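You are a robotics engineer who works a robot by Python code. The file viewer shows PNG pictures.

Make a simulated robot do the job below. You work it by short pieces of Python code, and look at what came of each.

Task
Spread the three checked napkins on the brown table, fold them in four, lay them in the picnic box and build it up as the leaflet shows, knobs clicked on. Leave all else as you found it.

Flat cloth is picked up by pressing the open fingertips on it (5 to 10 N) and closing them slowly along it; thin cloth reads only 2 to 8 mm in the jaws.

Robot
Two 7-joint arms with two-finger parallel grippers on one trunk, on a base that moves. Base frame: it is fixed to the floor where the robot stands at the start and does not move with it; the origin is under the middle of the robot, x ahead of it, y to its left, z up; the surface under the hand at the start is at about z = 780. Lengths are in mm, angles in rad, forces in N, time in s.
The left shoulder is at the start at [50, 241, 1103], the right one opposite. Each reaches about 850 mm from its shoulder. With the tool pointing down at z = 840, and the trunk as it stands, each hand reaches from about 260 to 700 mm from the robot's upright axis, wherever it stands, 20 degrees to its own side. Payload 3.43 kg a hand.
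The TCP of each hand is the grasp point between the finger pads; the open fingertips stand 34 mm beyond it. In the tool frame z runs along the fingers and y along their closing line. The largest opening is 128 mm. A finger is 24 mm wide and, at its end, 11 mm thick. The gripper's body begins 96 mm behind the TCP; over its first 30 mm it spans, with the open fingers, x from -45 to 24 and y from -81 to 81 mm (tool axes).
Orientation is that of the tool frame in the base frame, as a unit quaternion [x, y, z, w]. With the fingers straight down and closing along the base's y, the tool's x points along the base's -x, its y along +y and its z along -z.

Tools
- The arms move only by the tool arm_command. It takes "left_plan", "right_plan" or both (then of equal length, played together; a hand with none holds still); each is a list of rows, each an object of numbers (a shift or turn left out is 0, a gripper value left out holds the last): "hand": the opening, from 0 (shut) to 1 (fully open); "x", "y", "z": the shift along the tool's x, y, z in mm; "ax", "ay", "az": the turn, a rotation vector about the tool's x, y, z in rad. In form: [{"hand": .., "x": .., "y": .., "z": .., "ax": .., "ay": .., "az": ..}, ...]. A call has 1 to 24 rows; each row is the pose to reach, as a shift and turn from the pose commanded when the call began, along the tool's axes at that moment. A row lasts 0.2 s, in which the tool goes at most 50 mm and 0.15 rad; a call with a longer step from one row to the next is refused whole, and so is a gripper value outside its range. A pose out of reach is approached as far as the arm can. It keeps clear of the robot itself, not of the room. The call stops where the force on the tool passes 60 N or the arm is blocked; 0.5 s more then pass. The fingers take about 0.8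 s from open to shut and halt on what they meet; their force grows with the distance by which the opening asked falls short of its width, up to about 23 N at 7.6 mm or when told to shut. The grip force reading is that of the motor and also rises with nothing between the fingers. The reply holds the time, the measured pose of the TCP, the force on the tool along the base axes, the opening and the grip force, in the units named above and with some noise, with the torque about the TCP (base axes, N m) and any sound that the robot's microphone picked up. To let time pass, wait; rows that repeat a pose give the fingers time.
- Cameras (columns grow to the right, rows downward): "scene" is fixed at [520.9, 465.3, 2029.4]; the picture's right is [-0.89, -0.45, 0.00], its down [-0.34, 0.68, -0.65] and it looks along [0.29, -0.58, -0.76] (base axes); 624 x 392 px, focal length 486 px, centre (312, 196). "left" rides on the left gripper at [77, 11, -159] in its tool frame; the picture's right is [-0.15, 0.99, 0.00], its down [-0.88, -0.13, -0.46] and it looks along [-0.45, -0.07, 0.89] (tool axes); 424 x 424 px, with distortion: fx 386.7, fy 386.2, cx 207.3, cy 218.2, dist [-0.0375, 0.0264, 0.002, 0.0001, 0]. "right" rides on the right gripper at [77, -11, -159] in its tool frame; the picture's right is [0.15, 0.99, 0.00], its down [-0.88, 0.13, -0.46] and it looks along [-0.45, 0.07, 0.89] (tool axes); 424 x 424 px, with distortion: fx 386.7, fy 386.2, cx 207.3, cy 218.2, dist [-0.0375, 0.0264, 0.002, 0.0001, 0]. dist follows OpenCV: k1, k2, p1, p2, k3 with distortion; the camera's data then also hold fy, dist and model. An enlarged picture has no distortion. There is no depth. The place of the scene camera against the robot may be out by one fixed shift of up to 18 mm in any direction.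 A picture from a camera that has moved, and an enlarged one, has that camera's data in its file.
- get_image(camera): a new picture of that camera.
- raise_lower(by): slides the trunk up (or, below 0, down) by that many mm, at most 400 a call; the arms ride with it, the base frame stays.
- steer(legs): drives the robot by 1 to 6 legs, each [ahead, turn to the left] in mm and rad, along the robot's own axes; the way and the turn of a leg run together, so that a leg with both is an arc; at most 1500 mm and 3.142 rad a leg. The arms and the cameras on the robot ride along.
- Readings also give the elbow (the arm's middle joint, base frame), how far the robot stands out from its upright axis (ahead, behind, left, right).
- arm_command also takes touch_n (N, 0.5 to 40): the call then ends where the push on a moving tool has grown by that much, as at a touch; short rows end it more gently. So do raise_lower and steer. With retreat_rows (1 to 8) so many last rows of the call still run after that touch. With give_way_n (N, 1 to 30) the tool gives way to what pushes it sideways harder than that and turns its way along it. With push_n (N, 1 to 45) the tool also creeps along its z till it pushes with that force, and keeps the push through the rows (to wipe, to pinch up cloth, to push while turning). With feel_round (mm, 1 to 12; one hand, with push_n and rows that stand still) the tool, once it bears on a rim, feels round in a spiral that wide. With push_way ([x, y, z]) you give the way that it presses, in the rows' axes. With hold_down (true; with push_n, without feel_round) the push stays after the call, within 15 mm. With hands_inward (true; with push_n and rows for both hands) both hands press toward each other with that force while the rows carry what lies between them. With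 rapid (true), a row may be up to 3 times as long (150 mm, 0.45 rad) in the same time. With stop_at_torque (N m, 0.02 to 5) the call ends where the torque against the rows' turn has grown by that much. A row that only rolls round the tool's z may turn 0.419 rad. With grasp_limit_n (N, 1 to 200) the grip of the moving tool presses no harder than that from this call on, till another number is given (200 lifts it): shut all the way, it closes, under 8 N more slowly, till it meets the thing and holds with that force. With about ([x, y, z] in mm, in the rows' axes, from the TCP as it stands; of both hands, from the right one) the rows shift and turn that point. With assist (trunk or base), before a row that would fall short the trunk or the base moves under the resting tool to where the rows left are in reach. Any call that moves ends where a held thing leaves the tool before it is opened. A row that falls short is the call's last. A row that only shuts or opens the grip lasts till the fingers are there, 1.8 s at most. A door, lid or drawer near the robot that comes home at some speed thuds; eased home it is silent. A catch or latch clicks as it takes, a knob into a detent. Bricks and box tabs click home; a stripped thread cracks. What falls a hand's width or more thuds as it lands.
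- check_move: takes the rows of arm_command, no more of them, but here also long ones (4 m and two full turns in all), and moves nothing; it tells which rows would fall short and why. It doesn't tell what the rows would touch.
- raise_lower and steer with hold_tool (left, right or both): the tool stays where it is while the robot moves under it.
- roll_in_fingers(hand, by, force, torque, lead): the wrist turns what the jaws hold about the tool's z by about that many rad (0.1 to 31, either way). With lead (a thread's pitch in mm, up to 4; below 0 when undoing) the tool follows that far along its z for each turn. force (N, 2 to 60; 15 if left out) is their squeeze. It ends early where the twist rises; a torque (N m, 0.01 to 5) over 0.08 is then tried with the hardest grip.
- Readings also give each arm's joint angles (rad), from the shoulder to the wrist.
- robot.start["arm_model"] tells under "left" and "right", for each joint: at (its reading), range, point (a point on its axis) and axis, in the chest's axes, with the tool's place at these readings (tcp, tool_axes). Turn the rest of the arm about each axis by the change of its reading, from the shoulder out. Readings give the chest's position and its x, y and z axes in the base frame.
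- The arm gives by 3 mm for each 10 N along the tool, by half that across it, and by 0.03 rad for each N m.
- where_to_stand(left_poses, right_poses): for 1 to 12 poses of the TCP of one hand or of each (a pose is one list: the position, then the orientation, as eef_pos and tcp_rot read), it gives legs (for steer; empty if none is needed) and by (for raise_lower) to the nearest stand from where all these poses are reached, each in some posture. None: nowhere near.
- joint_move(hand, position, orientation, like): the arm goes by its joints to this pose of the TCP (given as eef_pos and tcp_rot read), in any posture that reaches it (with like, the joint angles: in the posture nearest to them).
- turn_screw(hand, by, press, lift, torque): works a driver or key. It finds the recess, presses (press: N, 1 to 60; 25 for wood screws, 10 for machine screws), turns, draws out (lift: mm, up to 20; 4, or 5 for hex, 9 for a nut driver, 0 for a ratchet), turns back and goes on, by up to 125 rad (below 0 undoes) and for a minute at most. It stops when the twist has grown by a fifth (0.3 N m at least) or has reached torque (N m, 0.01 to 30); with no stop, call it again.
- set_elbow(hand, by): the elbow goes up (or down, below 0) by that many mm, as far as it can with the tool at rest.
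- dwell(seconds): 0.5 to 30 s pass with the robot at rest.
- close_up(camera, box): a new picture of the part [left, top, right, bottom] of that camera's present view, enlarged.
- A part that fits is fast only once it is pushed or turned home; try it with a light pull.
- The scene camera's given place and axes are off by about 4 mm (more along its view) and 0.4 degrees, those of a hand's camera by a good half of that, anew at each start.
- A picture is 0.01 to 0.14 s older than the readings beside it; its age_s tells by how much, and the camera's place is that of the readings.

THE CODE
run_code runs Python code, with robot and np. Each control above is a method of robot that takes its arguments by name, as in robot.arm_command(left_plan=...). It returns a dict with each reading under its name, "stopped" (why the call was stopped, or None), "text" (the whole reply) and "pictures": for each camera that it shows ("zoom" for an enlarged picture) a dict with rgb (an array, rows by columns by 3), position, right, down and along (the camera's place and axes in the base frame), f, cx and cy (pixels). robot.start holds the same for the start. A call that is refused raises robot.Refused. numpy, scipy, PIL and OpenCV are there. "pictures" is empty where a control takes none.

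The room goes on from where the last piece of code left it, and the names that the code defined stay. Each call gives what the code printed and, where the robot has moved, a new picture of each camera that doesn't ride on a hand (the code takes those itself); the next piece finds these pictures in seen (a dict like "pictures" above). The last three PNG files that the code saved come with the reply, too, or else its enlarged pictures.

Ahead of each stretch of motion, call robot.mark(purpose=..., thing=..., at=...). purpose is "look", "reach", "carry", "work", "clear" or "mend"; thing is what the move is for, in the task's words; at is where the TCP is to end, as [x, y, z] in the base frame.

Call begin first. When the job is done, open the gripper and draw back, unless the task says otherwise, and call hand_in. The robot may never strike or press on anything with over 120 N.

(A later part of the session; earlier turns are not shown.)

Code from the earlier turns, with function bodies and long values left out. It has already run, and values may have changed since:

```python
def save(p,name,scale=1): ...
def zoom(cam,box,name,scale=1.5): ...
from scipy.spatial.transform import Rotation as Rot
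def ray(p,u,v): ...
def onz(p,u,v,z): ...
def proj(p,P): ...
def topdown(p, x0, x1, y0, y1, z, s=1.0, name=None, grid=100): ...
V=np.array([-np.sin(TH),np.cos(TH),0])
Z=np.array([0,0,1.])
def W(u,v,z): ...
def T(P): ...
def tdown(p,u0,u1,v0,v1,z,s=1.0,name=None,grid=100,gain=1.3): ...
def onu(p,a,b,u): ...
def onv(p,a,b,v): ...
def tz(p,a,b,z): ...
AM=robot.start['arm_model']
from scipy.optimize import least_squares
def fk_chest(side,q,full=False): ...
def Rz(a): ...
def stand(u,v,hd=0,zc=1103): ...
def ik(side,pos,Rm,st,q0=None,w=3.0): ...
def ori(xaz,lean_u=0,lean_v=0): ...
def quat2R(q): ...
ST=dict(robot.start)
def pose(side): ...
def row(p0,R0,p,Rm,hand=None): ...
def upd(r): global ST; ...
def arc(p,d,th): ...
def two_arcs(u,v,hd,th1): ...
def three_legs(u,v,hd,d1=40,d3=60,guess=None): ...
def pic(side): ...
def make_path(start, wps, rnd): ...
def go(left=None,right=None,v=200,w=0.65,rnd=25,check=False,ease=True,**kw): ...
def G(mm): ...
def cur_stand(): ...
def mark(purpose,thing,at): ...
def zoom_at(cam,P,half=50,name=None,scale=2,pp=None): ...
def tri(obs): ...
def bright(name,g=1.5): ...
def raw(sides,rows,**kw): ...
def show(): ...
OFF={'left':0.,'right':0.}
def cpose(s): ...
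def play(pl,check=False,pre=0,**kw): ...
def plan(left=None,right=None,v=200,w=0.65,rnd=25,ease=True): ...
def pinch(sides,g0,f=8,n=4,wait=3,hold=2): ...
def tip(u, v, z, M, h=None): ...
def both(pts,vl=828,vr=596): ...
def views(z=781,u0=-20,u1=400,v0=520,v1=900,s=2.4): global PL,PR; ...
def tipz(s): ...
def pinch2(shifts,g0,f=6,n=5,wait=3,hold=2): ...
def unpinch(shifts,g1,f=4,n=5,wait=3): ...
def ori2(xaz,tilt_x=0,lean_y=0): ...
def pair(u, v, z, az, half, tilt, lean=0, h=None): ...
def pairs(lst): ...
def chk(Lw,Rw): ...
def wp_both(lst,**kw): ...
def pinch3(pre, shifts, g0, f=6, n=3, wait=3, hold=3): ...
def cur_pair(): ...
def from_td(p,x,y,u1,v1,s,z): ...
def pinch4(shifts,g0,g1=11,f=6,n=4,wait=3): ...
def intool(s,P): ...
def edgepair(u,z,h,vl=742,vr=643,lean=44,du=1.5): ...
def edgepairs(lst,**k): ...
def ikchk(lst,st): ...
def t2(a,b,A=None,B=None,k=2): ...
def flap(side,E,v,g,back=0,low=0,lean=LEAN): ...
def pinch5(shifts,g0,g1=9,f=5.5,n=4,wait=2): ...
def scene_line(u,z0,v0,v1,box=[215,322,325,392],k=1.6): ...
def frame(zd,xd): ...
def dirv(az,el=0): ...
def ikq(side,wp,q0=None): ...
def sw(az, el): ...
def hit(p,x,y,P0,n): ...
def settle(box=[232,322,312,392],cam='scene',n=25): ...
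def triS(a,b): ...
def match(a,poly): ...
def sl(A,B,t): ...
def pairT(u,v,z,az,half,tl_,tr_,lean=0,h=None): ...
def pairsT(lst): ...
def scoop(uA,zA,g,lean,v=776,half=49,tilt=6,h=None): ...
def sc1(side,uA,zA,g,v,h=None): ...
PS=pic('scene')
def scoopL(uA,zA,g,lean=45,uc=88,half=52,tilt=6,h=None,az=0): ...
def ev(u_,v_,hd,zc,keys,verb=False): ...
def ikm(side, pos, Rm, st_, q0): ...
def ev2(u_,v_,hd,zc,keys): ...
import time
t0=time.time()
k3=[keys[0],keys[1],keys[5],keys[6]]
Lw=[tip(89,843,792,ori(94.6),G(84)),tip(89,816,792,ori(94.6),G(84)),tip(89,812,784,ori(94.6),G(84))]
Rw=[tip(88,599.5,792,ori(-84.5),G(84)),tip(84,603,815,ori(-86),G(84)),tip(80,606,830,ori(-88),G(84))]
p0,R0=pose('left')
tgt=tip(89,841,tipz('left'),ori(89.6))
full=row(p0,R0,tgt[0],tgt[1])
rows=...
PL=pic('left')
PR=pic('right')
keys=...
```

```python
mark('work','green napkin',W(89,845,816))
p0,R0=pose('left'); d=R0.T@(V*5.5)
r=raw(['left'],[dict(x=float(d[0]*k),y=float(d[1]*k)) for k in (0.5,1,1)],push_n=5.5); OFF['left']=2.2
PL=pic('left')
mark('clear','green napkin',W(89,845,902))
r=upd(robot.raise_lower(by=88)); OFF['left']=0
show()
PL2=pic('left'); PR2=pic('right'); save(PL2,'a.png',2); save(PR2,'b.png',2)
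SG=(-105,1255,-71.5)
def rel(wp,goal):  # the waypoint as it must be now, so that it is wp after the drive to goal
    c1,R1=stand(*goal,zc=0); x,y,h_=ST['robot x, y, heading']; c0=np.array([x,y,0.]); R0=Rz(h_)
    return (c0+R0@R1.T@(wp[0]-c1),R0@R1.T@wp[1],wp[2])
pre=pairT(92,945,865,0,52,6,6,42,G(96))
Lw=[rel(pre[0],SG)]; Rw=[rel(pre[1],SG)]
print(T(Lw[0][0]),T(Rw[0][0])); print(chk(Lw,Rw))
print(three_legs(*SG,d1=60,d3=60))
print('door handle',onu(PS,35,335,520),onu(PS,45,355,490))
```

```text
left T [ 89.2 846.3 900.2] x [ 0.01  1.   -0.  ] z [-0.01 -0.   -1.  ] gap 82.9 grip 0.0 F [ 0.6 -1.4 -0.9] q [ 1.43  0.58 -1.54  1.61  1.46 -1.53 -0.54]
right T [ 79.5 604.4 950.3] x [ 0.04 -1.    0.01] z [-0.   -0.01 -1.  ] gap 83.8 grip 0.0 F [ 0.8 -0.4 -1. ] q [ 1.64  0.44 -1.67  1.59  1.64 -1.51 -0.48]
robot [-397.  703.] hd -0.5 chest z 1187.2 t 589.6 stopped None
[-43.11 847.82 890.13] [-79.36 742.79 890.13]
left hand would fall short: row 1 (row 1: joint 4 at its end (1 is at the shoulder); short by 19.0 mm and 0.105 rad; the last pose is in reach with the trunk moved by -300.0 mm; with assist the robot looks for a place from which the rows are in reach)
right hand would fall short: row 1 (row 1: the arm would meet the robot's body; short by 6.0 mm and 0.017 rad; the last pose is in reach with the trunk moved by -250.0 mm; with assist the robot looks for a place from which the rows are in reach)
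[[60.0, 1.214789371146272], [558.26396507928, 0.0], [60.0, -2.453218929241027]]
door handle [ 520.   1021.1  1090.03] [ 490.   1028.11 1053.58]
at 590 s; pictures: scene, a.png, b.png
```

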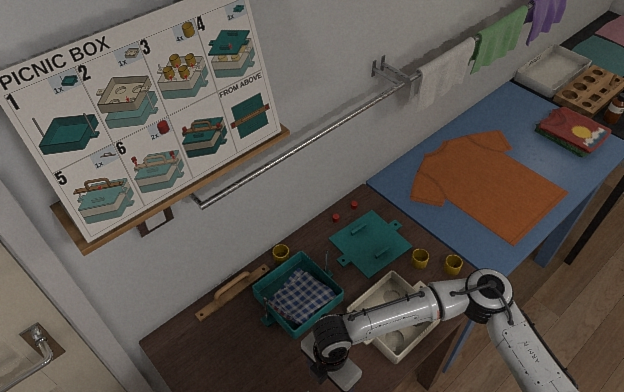

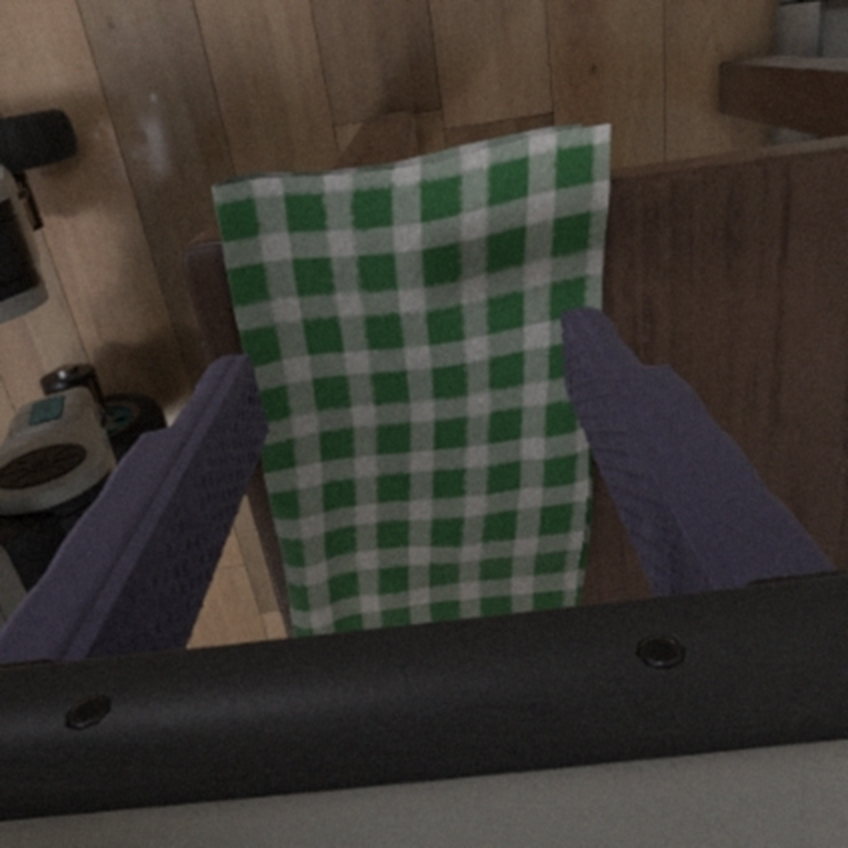

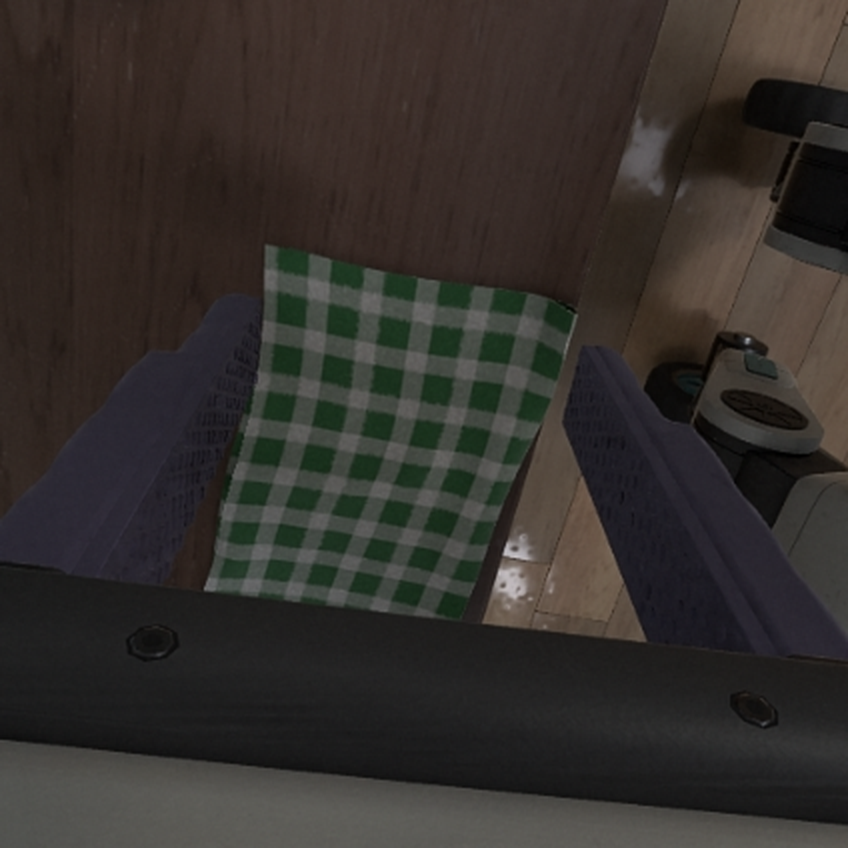

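```python
for n,(x,y) in dict(nearcorner=(213,185),a=(260,177),b=(340,172),c=(430,158),d=(520,133),topcorner=(585,125),botcorner=(610,125),near2=(240,350),near3=(290,635),far2=(602,300),far3=(580,605)).items(): print(n,tz(PL2,x/2,y/2,781).round(1))
for n,(x,y) in dict(far=(265,245),a=(330,257),b=(420,278),c=(500,288),d=(577,311),ne=(540,430),ne2=(463,618),fe=(204,590),fe2=(260,380)).items(): print(n,tz(PR2,x/2,y/2,782).round(1))
print('stereo corner',tri([(PL,690/2,153/2),(PL2,305,62.5)]))
def test(goal,keys,dz=0):
    Lw=[];Rw=[]
    for k_ in keys:
        a,b=pairT(*k_); a=rel(a,goal); b=rel(b,goal); Lw.append((a[0]-dz*Z,a[1],a[2])); Rw.append((b[0]-dz*Z,b[1],b[2]))
    return chk(Lw,Rw)
keys=[(92,890,870,0,52,6,6,30,G(96)),scoopL(-38,778,96,uc=92),scoopL(-32,738,96,uc=92),scoopL(0.5,783.5,9,uc=92),(92,880,850,0,52,6,6,35,0),(92,880,930,0,52,6,6,15,0),(92,830,880,0,52,6,6,0,0),(92,775,795,0,52,6,6,-12,0),(92,750,815,0,52,6,6,-10,0)]
for g_ in [(-105,1255,-71.5),(-105,1290,-74),(-130,1280,-71),(-80,1310,-78),(-105,1320,-76),(-60,1330,-81)]:
    print(g_,test(g_,keys)[:420]); print()
```

```text
nearcorner [ 24.1 890.4 781. ]
a [ 41.  890.4 781. ]
b [ 68.8 887.7 781. ]
c [100.3 887.5 781. ]
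d [131.6 891.  781. ]
topcorner [153.6 890.3 781. ]
botcorner [161.9 889.1 781. ]
near2 [ 17.9 829.  781. ]
near3 [  4.9 687.3 781. ]
far2 [156.3 827.9 781. ]
far3 [140.1 685.  781. ]
far [141.2 613.9 782. ]
a [113.4 614.  782. ]
b [ 73.9 616.  782. ]
c [ 39.  613.9 782. ]
d [  3.2 617.7 782. ]
ne [  4.3 677.5 782. ]
ne2 [ 16.1 794.9 782. ]
fe [154.8 801.7 782. ]
fe2 [137.1 676.2 782. ]
stereo corner (array([159.44, 890.35, 792.3 ]), [0.1, 0.1])
(-105, 1255, -71.5) every row is in reach

(-105, 1290, -74) left hand would fall short: row 9 (row 9: the arm is stretched; short by 15.0 mm and 0.017 rad; the last pose is in reach with the trunk moved by -50.0 mm; with assist the robot looks for a place from which the rows are in reach)

(-130, 1280, -71) left hand would fall short: row 9 (row 9: the arm is stretched; short by 28.0 mm and 0.035 rad; no clear posture reaches the last pose from here; it does with the base 100.0 mm ahead and 0.0 to the left; it does with the tool turned by [-0.157, -0.209, 0.035] rad about the base axes; with assist the robot looks for a place from which the rows are in reach)

(-80, 1310, -78) left hand would fall short: row 9 (row 9: the arm is stretched; short by 21.0 mm and 0.017 rad; the last pose is in reach with the trunk moved by -100.0 mm; with assist the robot looks for a place from which the rows are in reach)

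(-105, 1320, -76) left hand would fall short: row 8, 9 (row 8: the arm is stretched; short by 14.0 mm and 0.017 rad; no clear posture reaches the last pose from here; it does with the base 100.0 mm ahead and 0.0 to the left; it does with the tool turned by [0.087, -0.524, -0.017] rad about the base axes; with assist the robot looks for a place from which the rows are in reach)
right hand would fall short: row 8, 9 (row 8: the arm is s

(-60, 1330, -81) left hand would fall short: row 8, 9 (row 8: the arm is stretched; short by 5.0 mm and 0.017 rad; no clear posture reaches the last pose from here; it does with the base 100.0 mm ahead and 0.0 to the left; it does with the tool turned by [-0.122, -0.227, 0.035] rad about the base axes; with assist the robot looks for a place from which the rows are in reach)
right hand would fall short: row 8, 9 (row 8: the arm is st
at 590 s; pictures: scene
```

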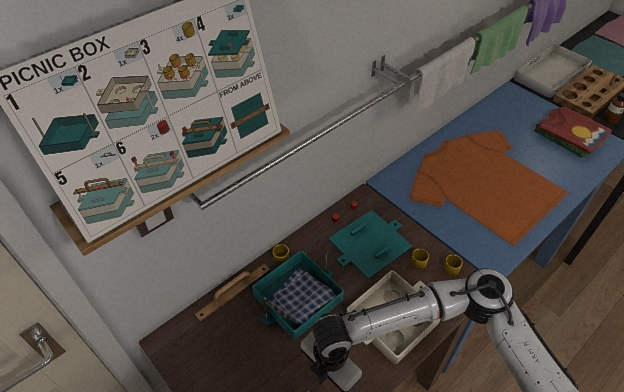

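```python
SG=(-105,1260,-72)
pre=pairT(92,895,865,0,52,6,6,30,G(96))
Lw=[rel(pre[0],SG)]; Rw=[rel(pre[1],SG)]
print(chk(Lw,Rw))
mark('reach','green napkin',pre[0][0])
r=go(Lw,Rw,v=220); show(); print(ST['stands out'])
legs=three_legs(*SG,d1=20,d3=40); print(legs)
r=upd(robot.steer(legs=legs)); print(r['stopped']); show()
PL=pic('left'); PR=pic('right'); save(PL,'a.png',2); save(PR,'b.png',2)
```

```text
every row is in reach
left T [ 12.7 831.9 894.5] x [ 0.36  0.93 -0.09] z [ 0.44 -0.25 -0.86] gap 94.8 grip 0.0 F [-1.8 -2.   0.7] q [ 1.26  0.96 -1.61  2.33  0.8  -1.16 -0.41]
right T [-22.4 727.  894.5] x [-0.27 -0.96 -0.09] z [ 0.51 -0.06 -0.86] gap 96.7 grip 0.0 F [-1.5 -2.1 -2. ] q [ 1.55  0.03 -1.87  2.    0.97 -1.6   0.77]
robot [-397.  703.] hd -0.5 chest z 1190.3 t 591.9 stopped None
[480.0, 280.0, 540.0, 300.0]
[[20.0, 1.1598314841271313], [600.9252888385442, 0.0], [40.0, -2.4069876884818577]]
None
left T [161.7 902.4 895. ] x [ 0.99 -0.08 -0.09] z [-0.12 -0.49 -0.86] gap 94.8 grip 0.0 F [-2.   1.3  1.3] q [ 1.26  0.96 -1.61  2.33  0.8  -1.16 -0.42]
right T [ 51.  904.1 895.1] x [-0.99 -0.03 -0.1 ] z [ 0.1  -0.5  -0.86] gap 96.7 grip 0.1 F [-1.9  1.8 -1.9] q [ 1.55  0.03 -1.87  2.    0.97 -1.59  0.77]
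robot [ -89. 1256.] hd -73.1 chest z 1190.3 t 603.8 stopped None
at 604 s; pictures: scene, a.png, b.png
```

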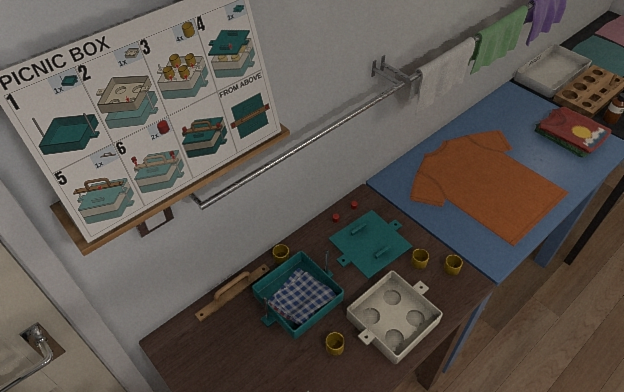

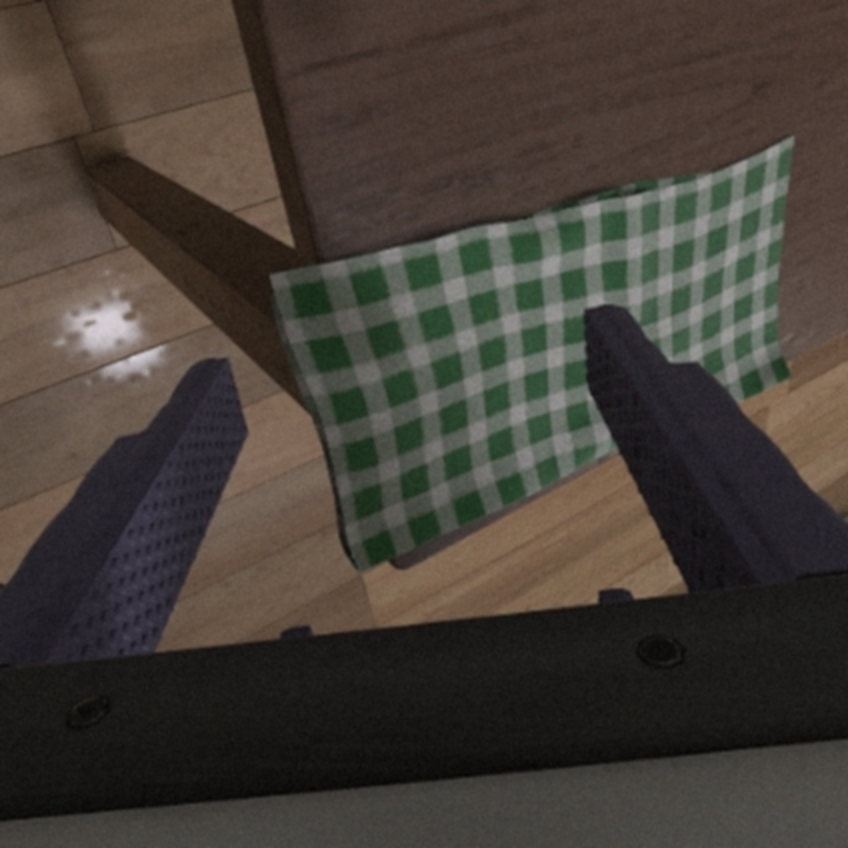

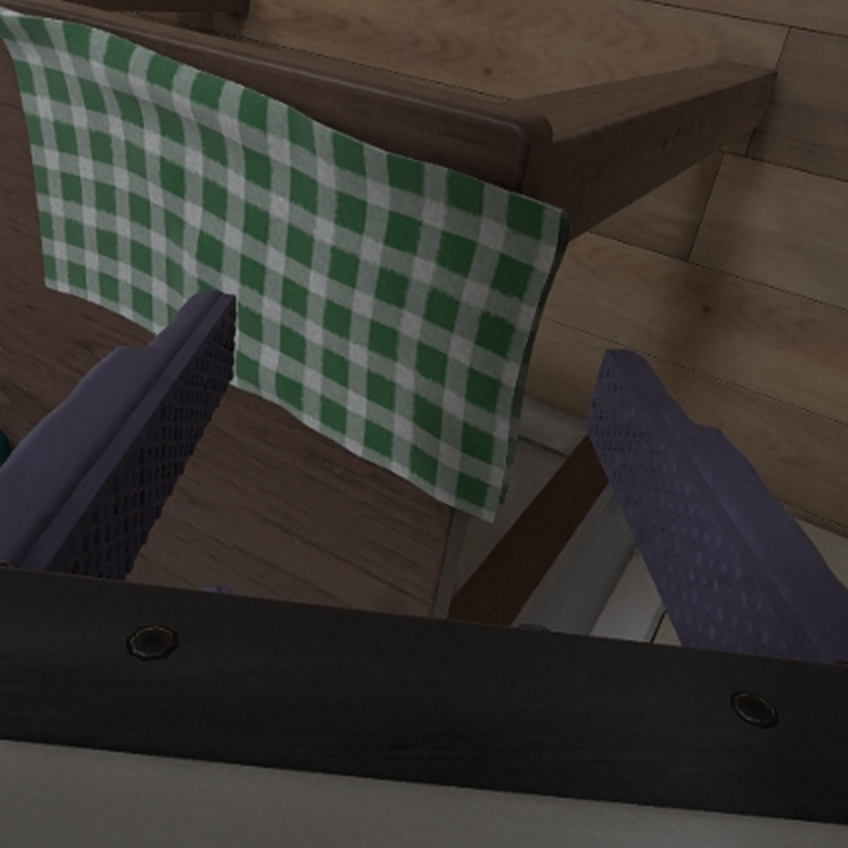

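```python
print('far corner',t2((271,275),(494,521)))
print('near corner',t2((358,570),(563,210)))
print('right far corner',t2((795,136),(46,285)))
for x,y in [(262,10),(290,140),(316,255)]: print('edge top L',tz(PL,x/2,y/2,779).round(1))
for x,y in [(235,10),(265,135),(293,245)]: print('edge bot L',tz(PL,x/2,y/2,756).round(1))
for x,y in [(455,515),(433,610),(527,140)]: print('edge top R',tz(PR,x/2,y/2,779).round(1))
zoom_at('left',W(120,885,780),60,'a.png',2,PL); zoom_at('right',W(60,885,780),70,'b.png',2,PR)
K=dict(uc=91,half=50)
keys=[scoopL(-38,778,96,**K),scoopL(-32,738,96,**K),scoopL(-8,760,44,**K),scoopL(0.5,783.5,9,**K),(92,880,850,0,50,6,6,35,0),(92,880,930,0,50,6,6,15,0),(92,830,880,0,50,6,6,0,0),(92,775,795,0,50,6,6,-12,0),(92,750,815,0,50,6,6,-10,0)]
print(chk(*pairsT(keys)))
```

```text
far corner (array([162.23, 890.95, 777.55]), [0.4, 0.4])
near corner (array([ 25.64, 892.34, 785.07]), [0.5, 0.5])
right far corner (array([138.93, 615.74, 781.5 ]), [1.2, 1.2])
edge top L [242.4 871.5 779. ]
edge top L [203.9 872.8 779. ]
edge top L [164.  873.8 779. ]
edge bot L [242.9 872.  756. ]
edge bot L [203.2 873.  756. ]
edge bot L [162.4 873.4 756. ]
edge top R [167.2 873.1 779. ]
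edge top R [226.7 871.5 779. ]
edge top R [  8.4 872.4 779. ]
every row is in reach
at 604 s; pictures: scene, a.png, b.png
```

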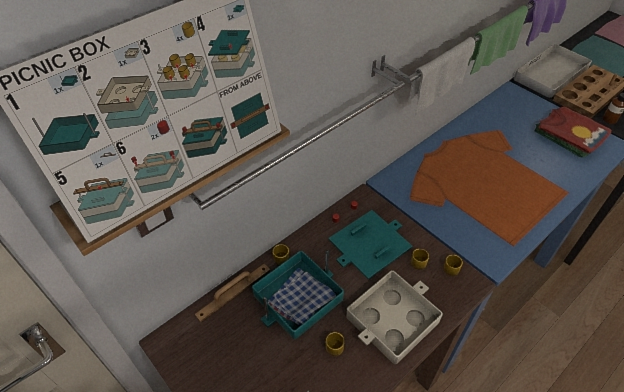

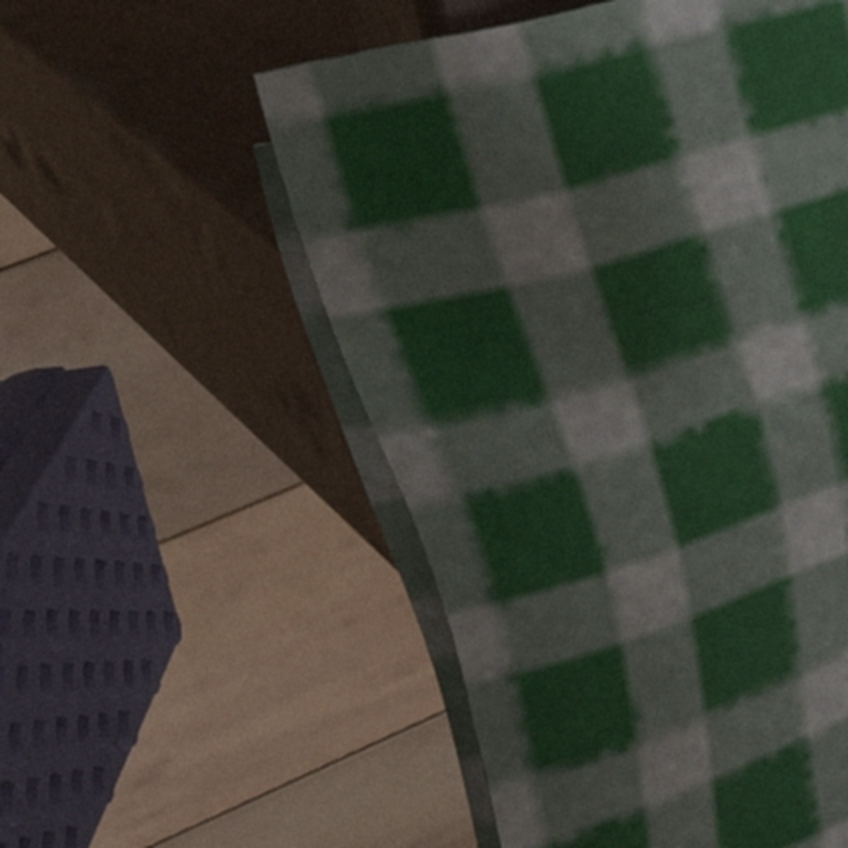

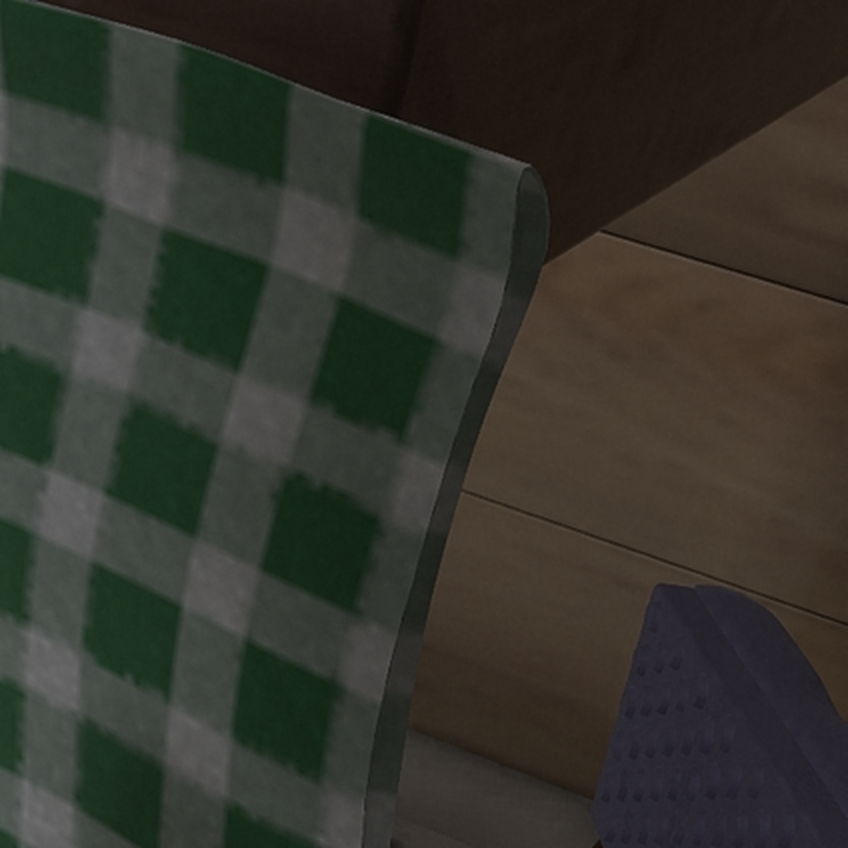

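```python
def scoopL(uA,zA,g,lean=45,uc=90.5,half=51.5,tilt=5,h=None,az=0):
    l=np.radians(lean); return (uc,877-(uA+np.cos(l)*g/2),zA+np.sin(l)*g/2,az,half,tilt,tilt,lean,G(g) if h is None else h)
ks=[scoopL(-38,790,52),scoopL(-30,765,44),scoopL(-6,765,44)]
print(chk(*pairsT(ks)))
mark('reach','green napkin',pairT(*scoopL(2,784.5,9))[0][0])
r=go(*pairsT(ks),v=[120,80,60],rnd=8); show()
PL=pic('left'); PR=pic('right'); save(PL,'a.png',2); save(PR,'b.png',2)
```

```text
every row is in reach
left T [144.5 890.9 804.8] x [ 1.   -0.06 -0.06] z [-0.09 -0.7  -0.71] gap 43.8 grip 0.0 F [-2.2  0.4  0.6] q [ 0.9   0.88 -1.7   2.2   0.03 -1.03 -0.13]
right T [ 36.3 890.9 804.2] x [-1.   -0.06 -0.06] z [ 0.08 -0.7  -0.7 ] gap 44.5 grip 0.1 F [-1.6  0.7 -2.4] q [ 1.4  -0.14 -2.22  1.86  0.65 -1.65  0.98]
robot [ -89. 1256.] hd -73.1 chest z 1190.2 t 605.9 stopped None
at 606 s; pictures: scene, a.png, b.png
```

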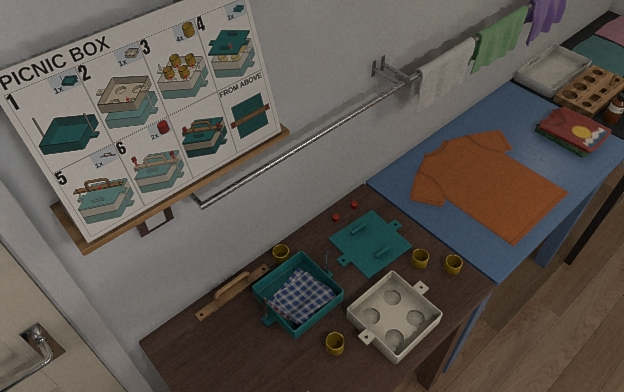

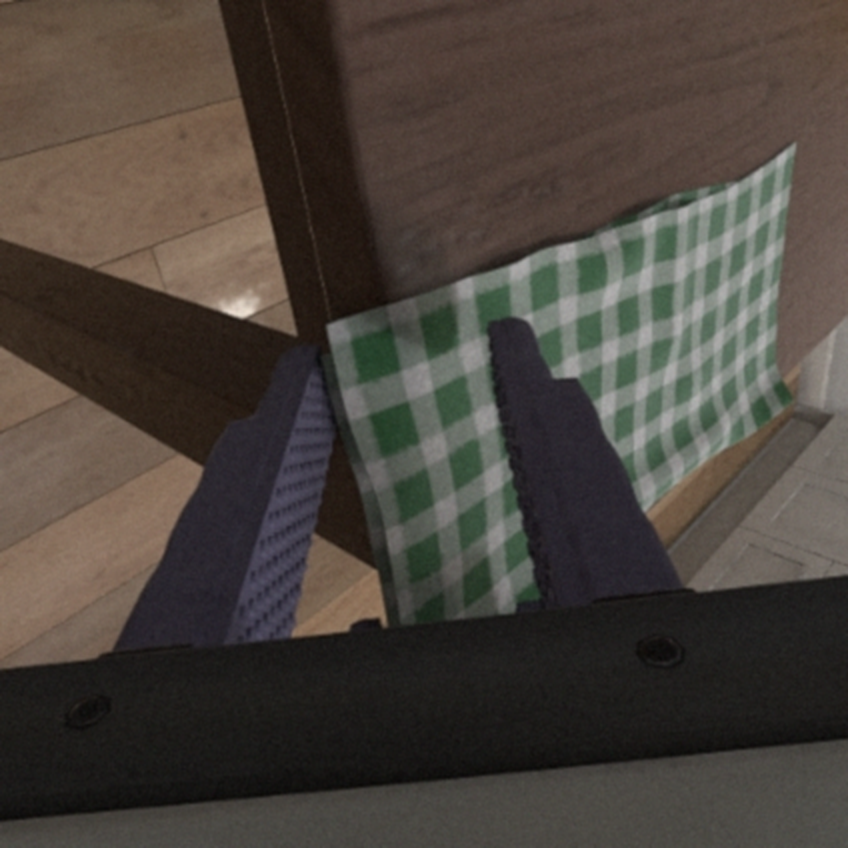

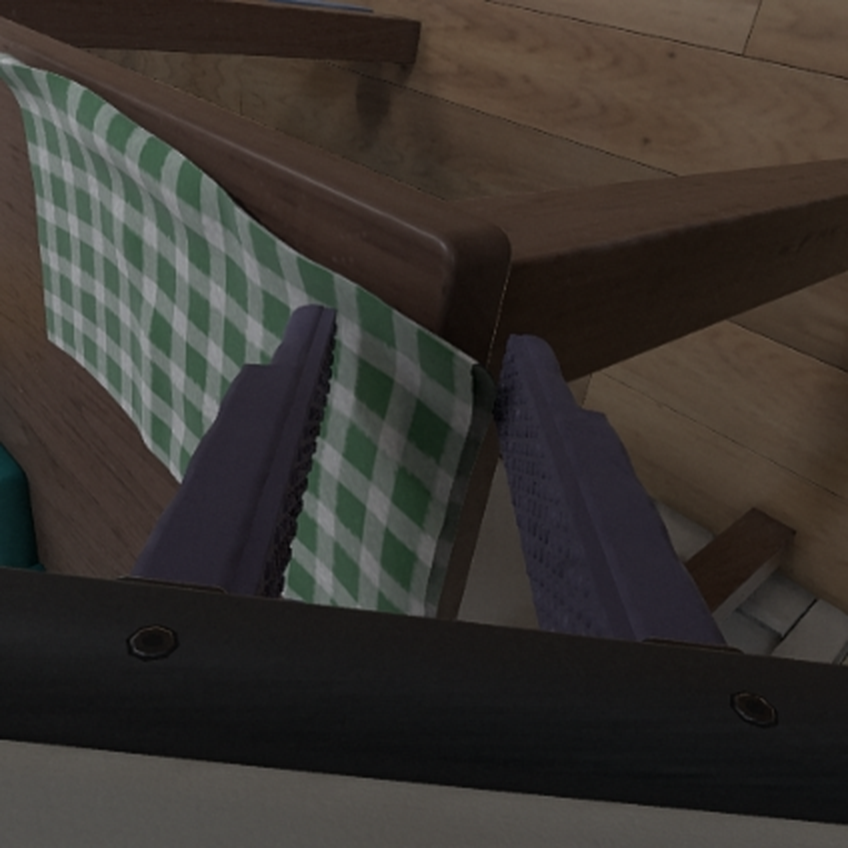

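```python
mark('reach','green napkin',pairT(*scoopL(2,784.5,9))[0][0])
ks=[scoopL(-3.5,773,38),scoopL(-1.5,780,24),scoopL(2,784.5,9)]
r=go(*pairsT(ks),v=22,rnd=3)
r=raw(['left','right'],[{'hand':0.0}]); show()
PL=pic('left'); PR=pic('right'); save(PL,'a.png',2); save(PR,'b.png',2)
```

```text
left T [145.3 896.1 811.6] x [ 1.   -0.06 -0.06] z [-0.09 -0.71 -0.7 ] gap 2.3 grip 22.7 F [-1.8 -0.6  1.8] q [ 0.92  0.89 -1.73  2.23  0.02 -1.04 -0.12]
right T [ 35.9 895.7 811.9] x [-1.   -0.07 -0.07] z [ 0.09 -0.7  -0.7 ] gap 2.5 grip 10.1 F [-1.   1.2 -0.7] q [ 1.41 -0.13 -2.2   1.9   0.65 -1.66  0.99]
robot [ -89. 1256.] hd -73.1 chest z 1190.1 t 612.7 stopped None
at 613 s; pictures: scene, a.png, b.png
```

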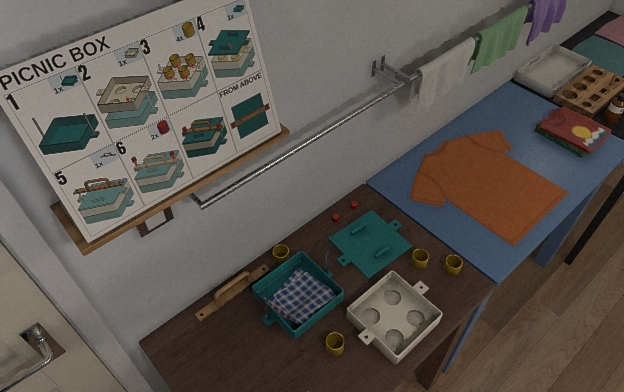

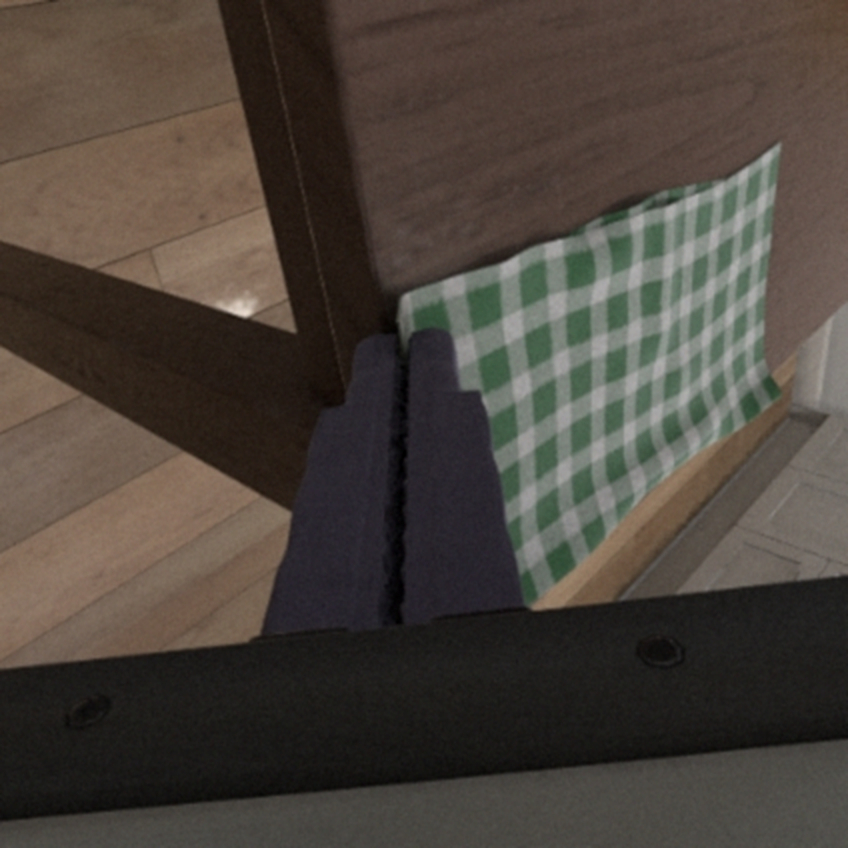

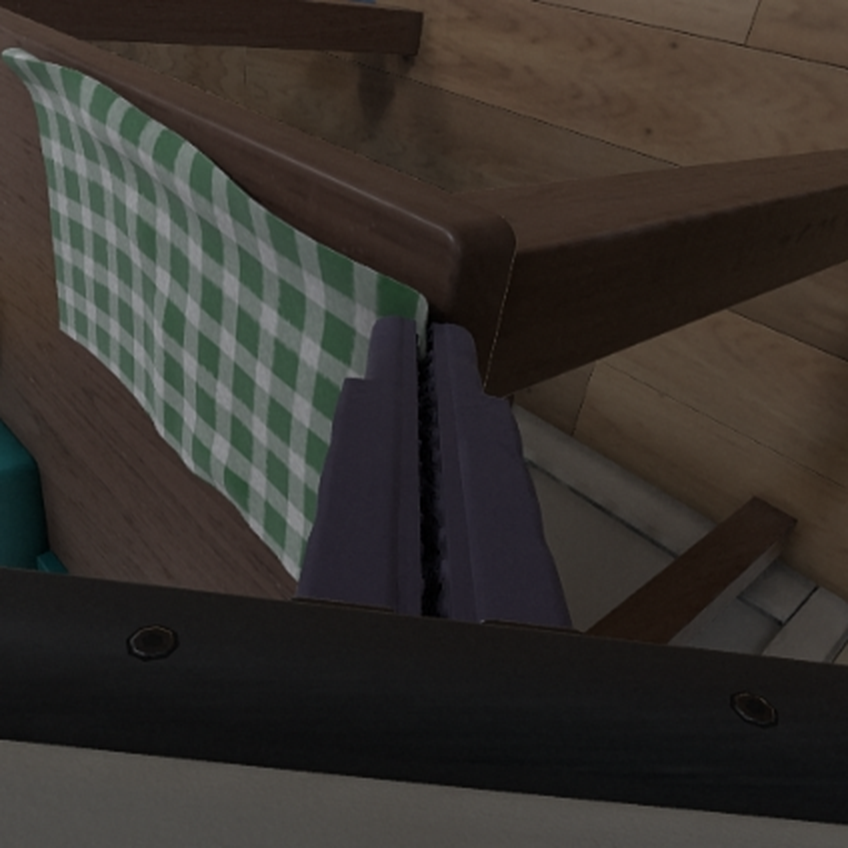

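```python
PP=dict(uc=90.5,half=51.5)
def pl_(v,z,lean,h=0,uc=None,half=None,az=0): return (PP['uc'] if uc is None else uc,v,z,az,PP['half'] if half is None else half,5,5,lean,h)
mark('work','green napkin',pairT(*pl_(900,940,16))[0][0])
ks=[pl_(878,810,44),pl_(885,850,37)]
print(chk(*pairsT(ks+[pl_(898,935,18)])))
r=go(*pairsT(ks),v=80,rnd=10); show()
PL=pic('left'); PR=pic('right'); save(PL,'a.png',2); save(PR,'b.png',2)
```

```text
every row is in reach
left T [145.4 905.8 876.9] x [ 1.   -0.05 -0.08] z [-0.09 -0.6  -0.8 ] gap 2.3 grip 23.1 F [-2.5 -0.4 -0.4] q [ 1.12  0.92 -1.64  2.38  0.48 -1.19 -0.26]
right T [ 36.1 905.8 877.5] x [-1.   -0.05 -0.07] z [ 0.08 -0.6  -0.8 ] gap 2.4 grip 9.5 F [-2.4  0.9 -3. ] q [ 1.54 -0.03 -1.98  2.04  0.87 -1.66  0.87]
robot [ -89. 1256.] hd -73.1 chest z 1189.8 t 614.3 stopped None
at 614 s; pictures: scene, a.png, b.png
```

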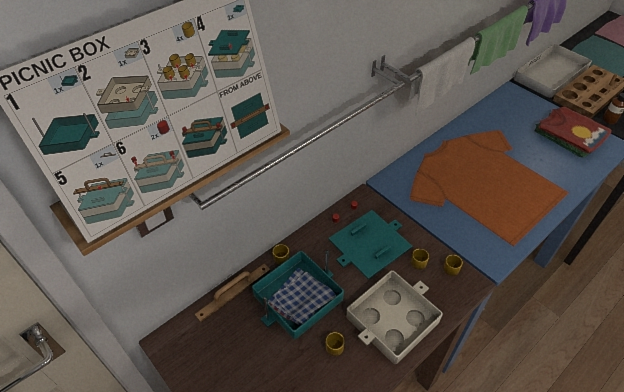

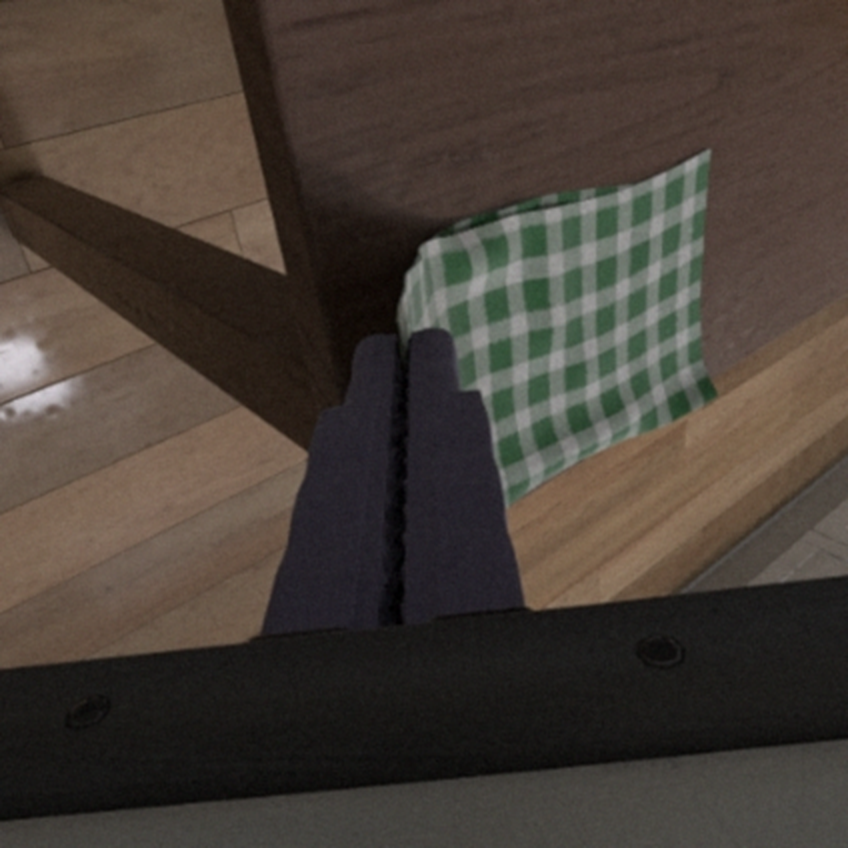

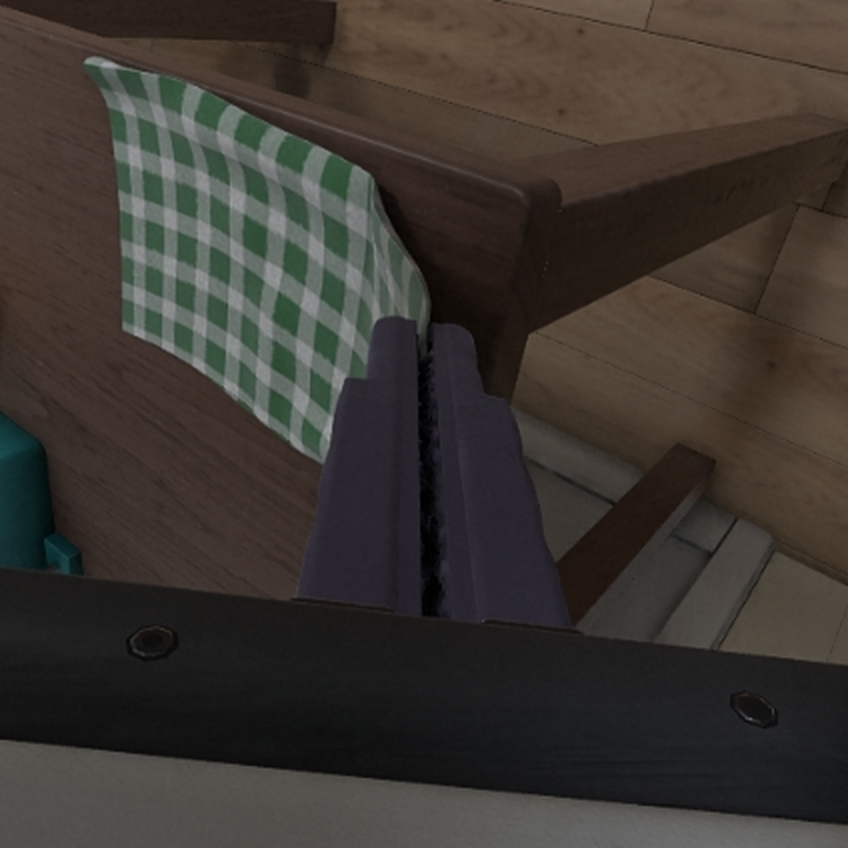

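```python
print('far corner now',t2((710,150),(123,329)),'near',t2((718,395),(85,62)))
mark('work','green napkin',pairT(*pl_(903,935,20))[0][0])
ks=[pl_(895,890,29),pl_(903,935,20)]
print(chk(*pairsT(ks)))
r=go(*pairsT(ks),v=90,rnd=10); show()
PL=pic('left'); PR=pic('right'); save(PL,'a.png',2); save(PR,'b.png',2)
```

```text
far corner now (array([136.77, 653.53, 782.48]), [1.3, 1.3]) near (array([  4.77, 651.84, 794.12]), [0.8, 0.8])
every row is in reach
left T [144.5 914.6 967.1] x [ 1.   -0.03 -0.08] z [-0.09 -0.35 -0.93] gap 2.3 grip 22.9 F [-1.2  0.9  0.3] q [ 1.44  0.84 -1.44  2.31  1.24 -1.43 -0.41]
right T [ 35.7 914.9 966.5] x [-1.   -0.03 -0.08] z [ 0.09 -0.35 -0.93] gap 2.4 grip 9.9 F [-0.7  1.2 -4.2] q [ 1.65  0.15 -1.64  2.06  1.27 -1.62  0.62]
robot [ -89. 1256.] hd -73.1 chest z 1190.6 t 616.1 stopped None
at 616 s; pictures: scene, a.png, b.png
```

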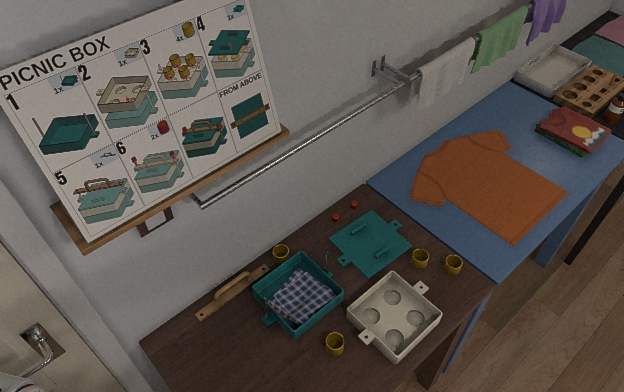

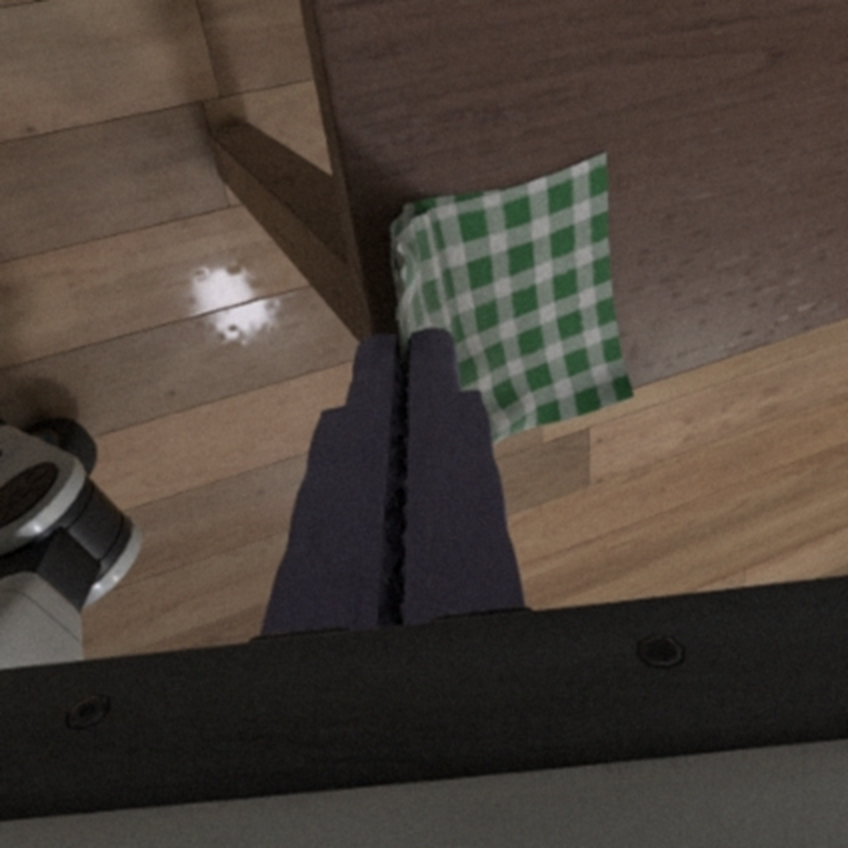

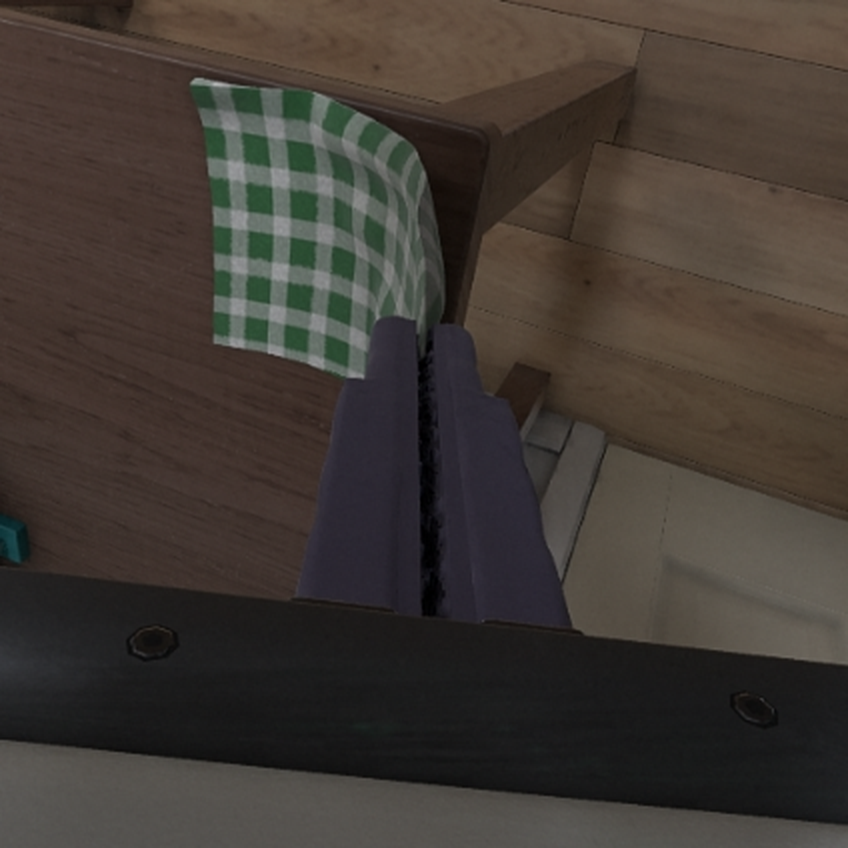

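```python
print('far corner now',t2((606,153),(214,343)),'near',t2((633,397),(191,80)))
for x,y in [(610,250),(618,330)]: print(tz(PL,x/2,y/2,783).round(1))
for x,y in [(515,185),(430,198)]: print('far edge',tz(PL,x/2,y/2,783).round(1))
for x,y in [(310,90),(380,125)]: print('near edge',tz(PR,x/2,y/2,788).round(1))
zoom_at('left',W(100,800,790),75,'a.png',2,PL); zoom_at('right',W(60,810,790),80,'b.png',2,PR)
```

```text
far corner now (array([141.39, 743.33, 782.68]), [1.3, 1.3]) near (array([  7.35, 735.55, 793.22]), [1.2, 1.2])
[ 92.7 743.8 783. ]
[ 46.2 739.6 783. ]
far edge [137.4 794.5 783. ]
far edge [141.1 837.2 783. ]
near edge [  1.5 791.3 788. ]
near edge [  9.2 825.7 788. ]
at 616 s; pictures: a.png, b.png
```

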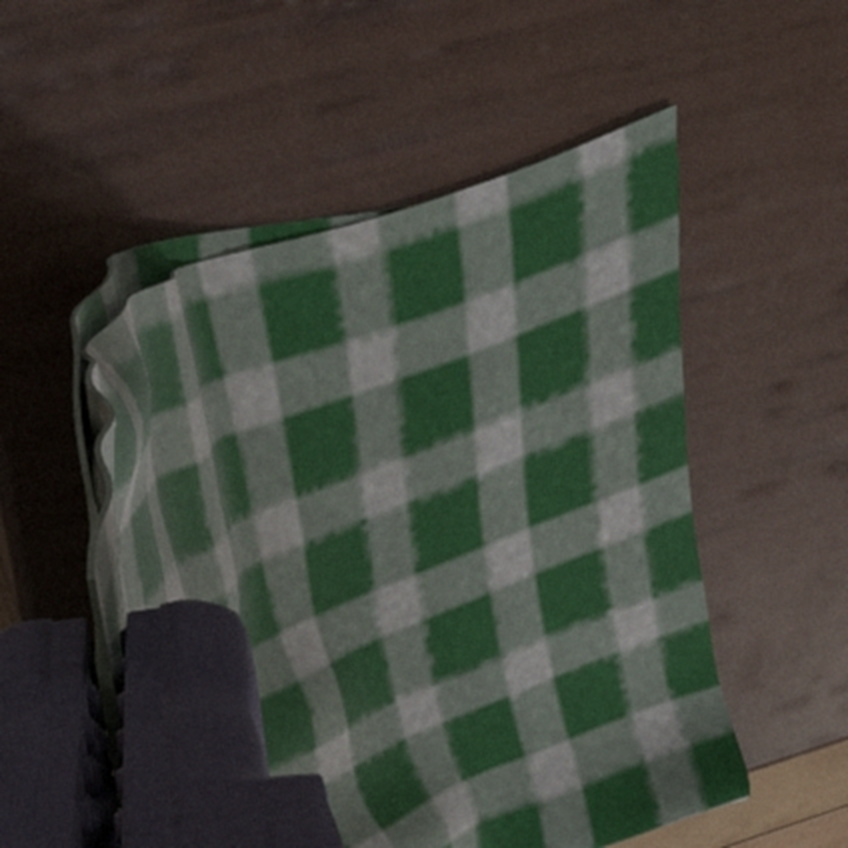

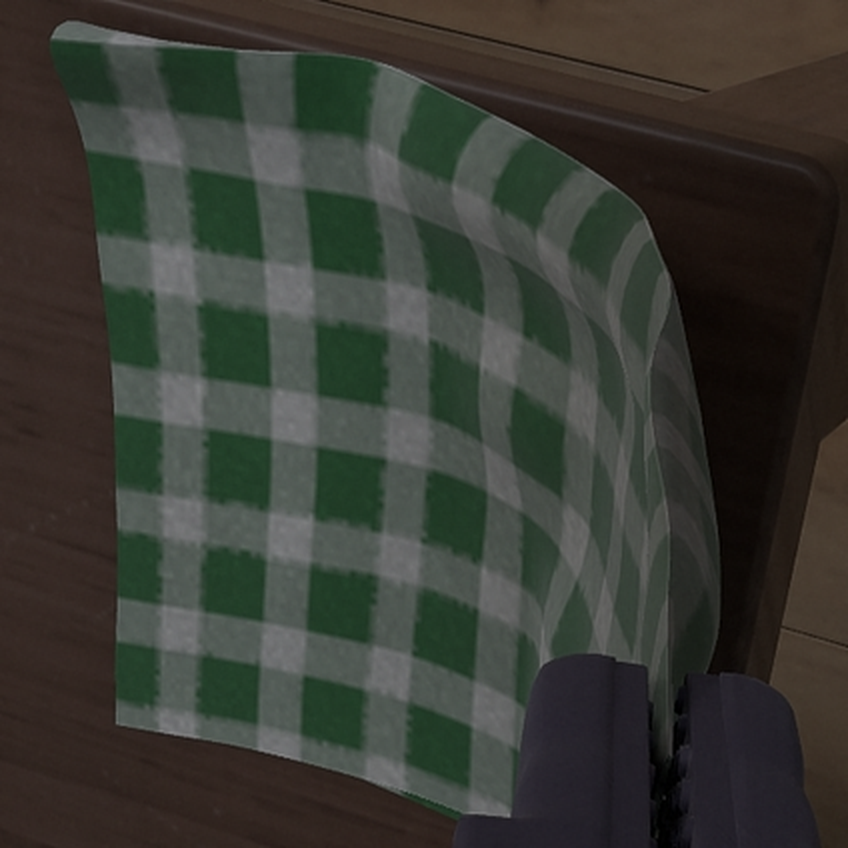

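```python
mark('work','green napkin',pairT(*pl_(830,885,0,uc=80))[0][0])
ks=[pl_(908,950,18,uc=90.5)]
print(chk(*pairsT(ks+[pl_(895,915,14,uc=85),pl_(850,890,4,uc=80)])))
r=go(*pairsT(ks),v=60,rnd=10)
PL=pic('left'); PR=pic('right'); save(PL,'a.png',2); save(PR,'b.png',2); show()
```

```text
every row is in reach
left T [144.9 917.8 981.7] x [ 1.   -0.03 -0.08] z [-0.09 -0.3  -0.95] gap 2.3 grip 22.8 F [-2.9 -0.7  0. ] q [ 1.48  0.83 -1.41  2.28  1.34 -1.47 -0.43]
right T [ 36.1 918.  981.8] x [-1.   -0.02 -0.08] z [ 0.09 -0.31 -0.95] gap 2.4 grip 9.6 F [-0.9 -1.1 -1.7] q [ 1.66  0.16 -1.59  2.05  1.34 -1.63  0.6 ]
robot [ -89. 1256.] hd -73.1 chest z 1190.6 t 617.2 stopped None
at 617 s; pictures: scene, a.png, b.png
```

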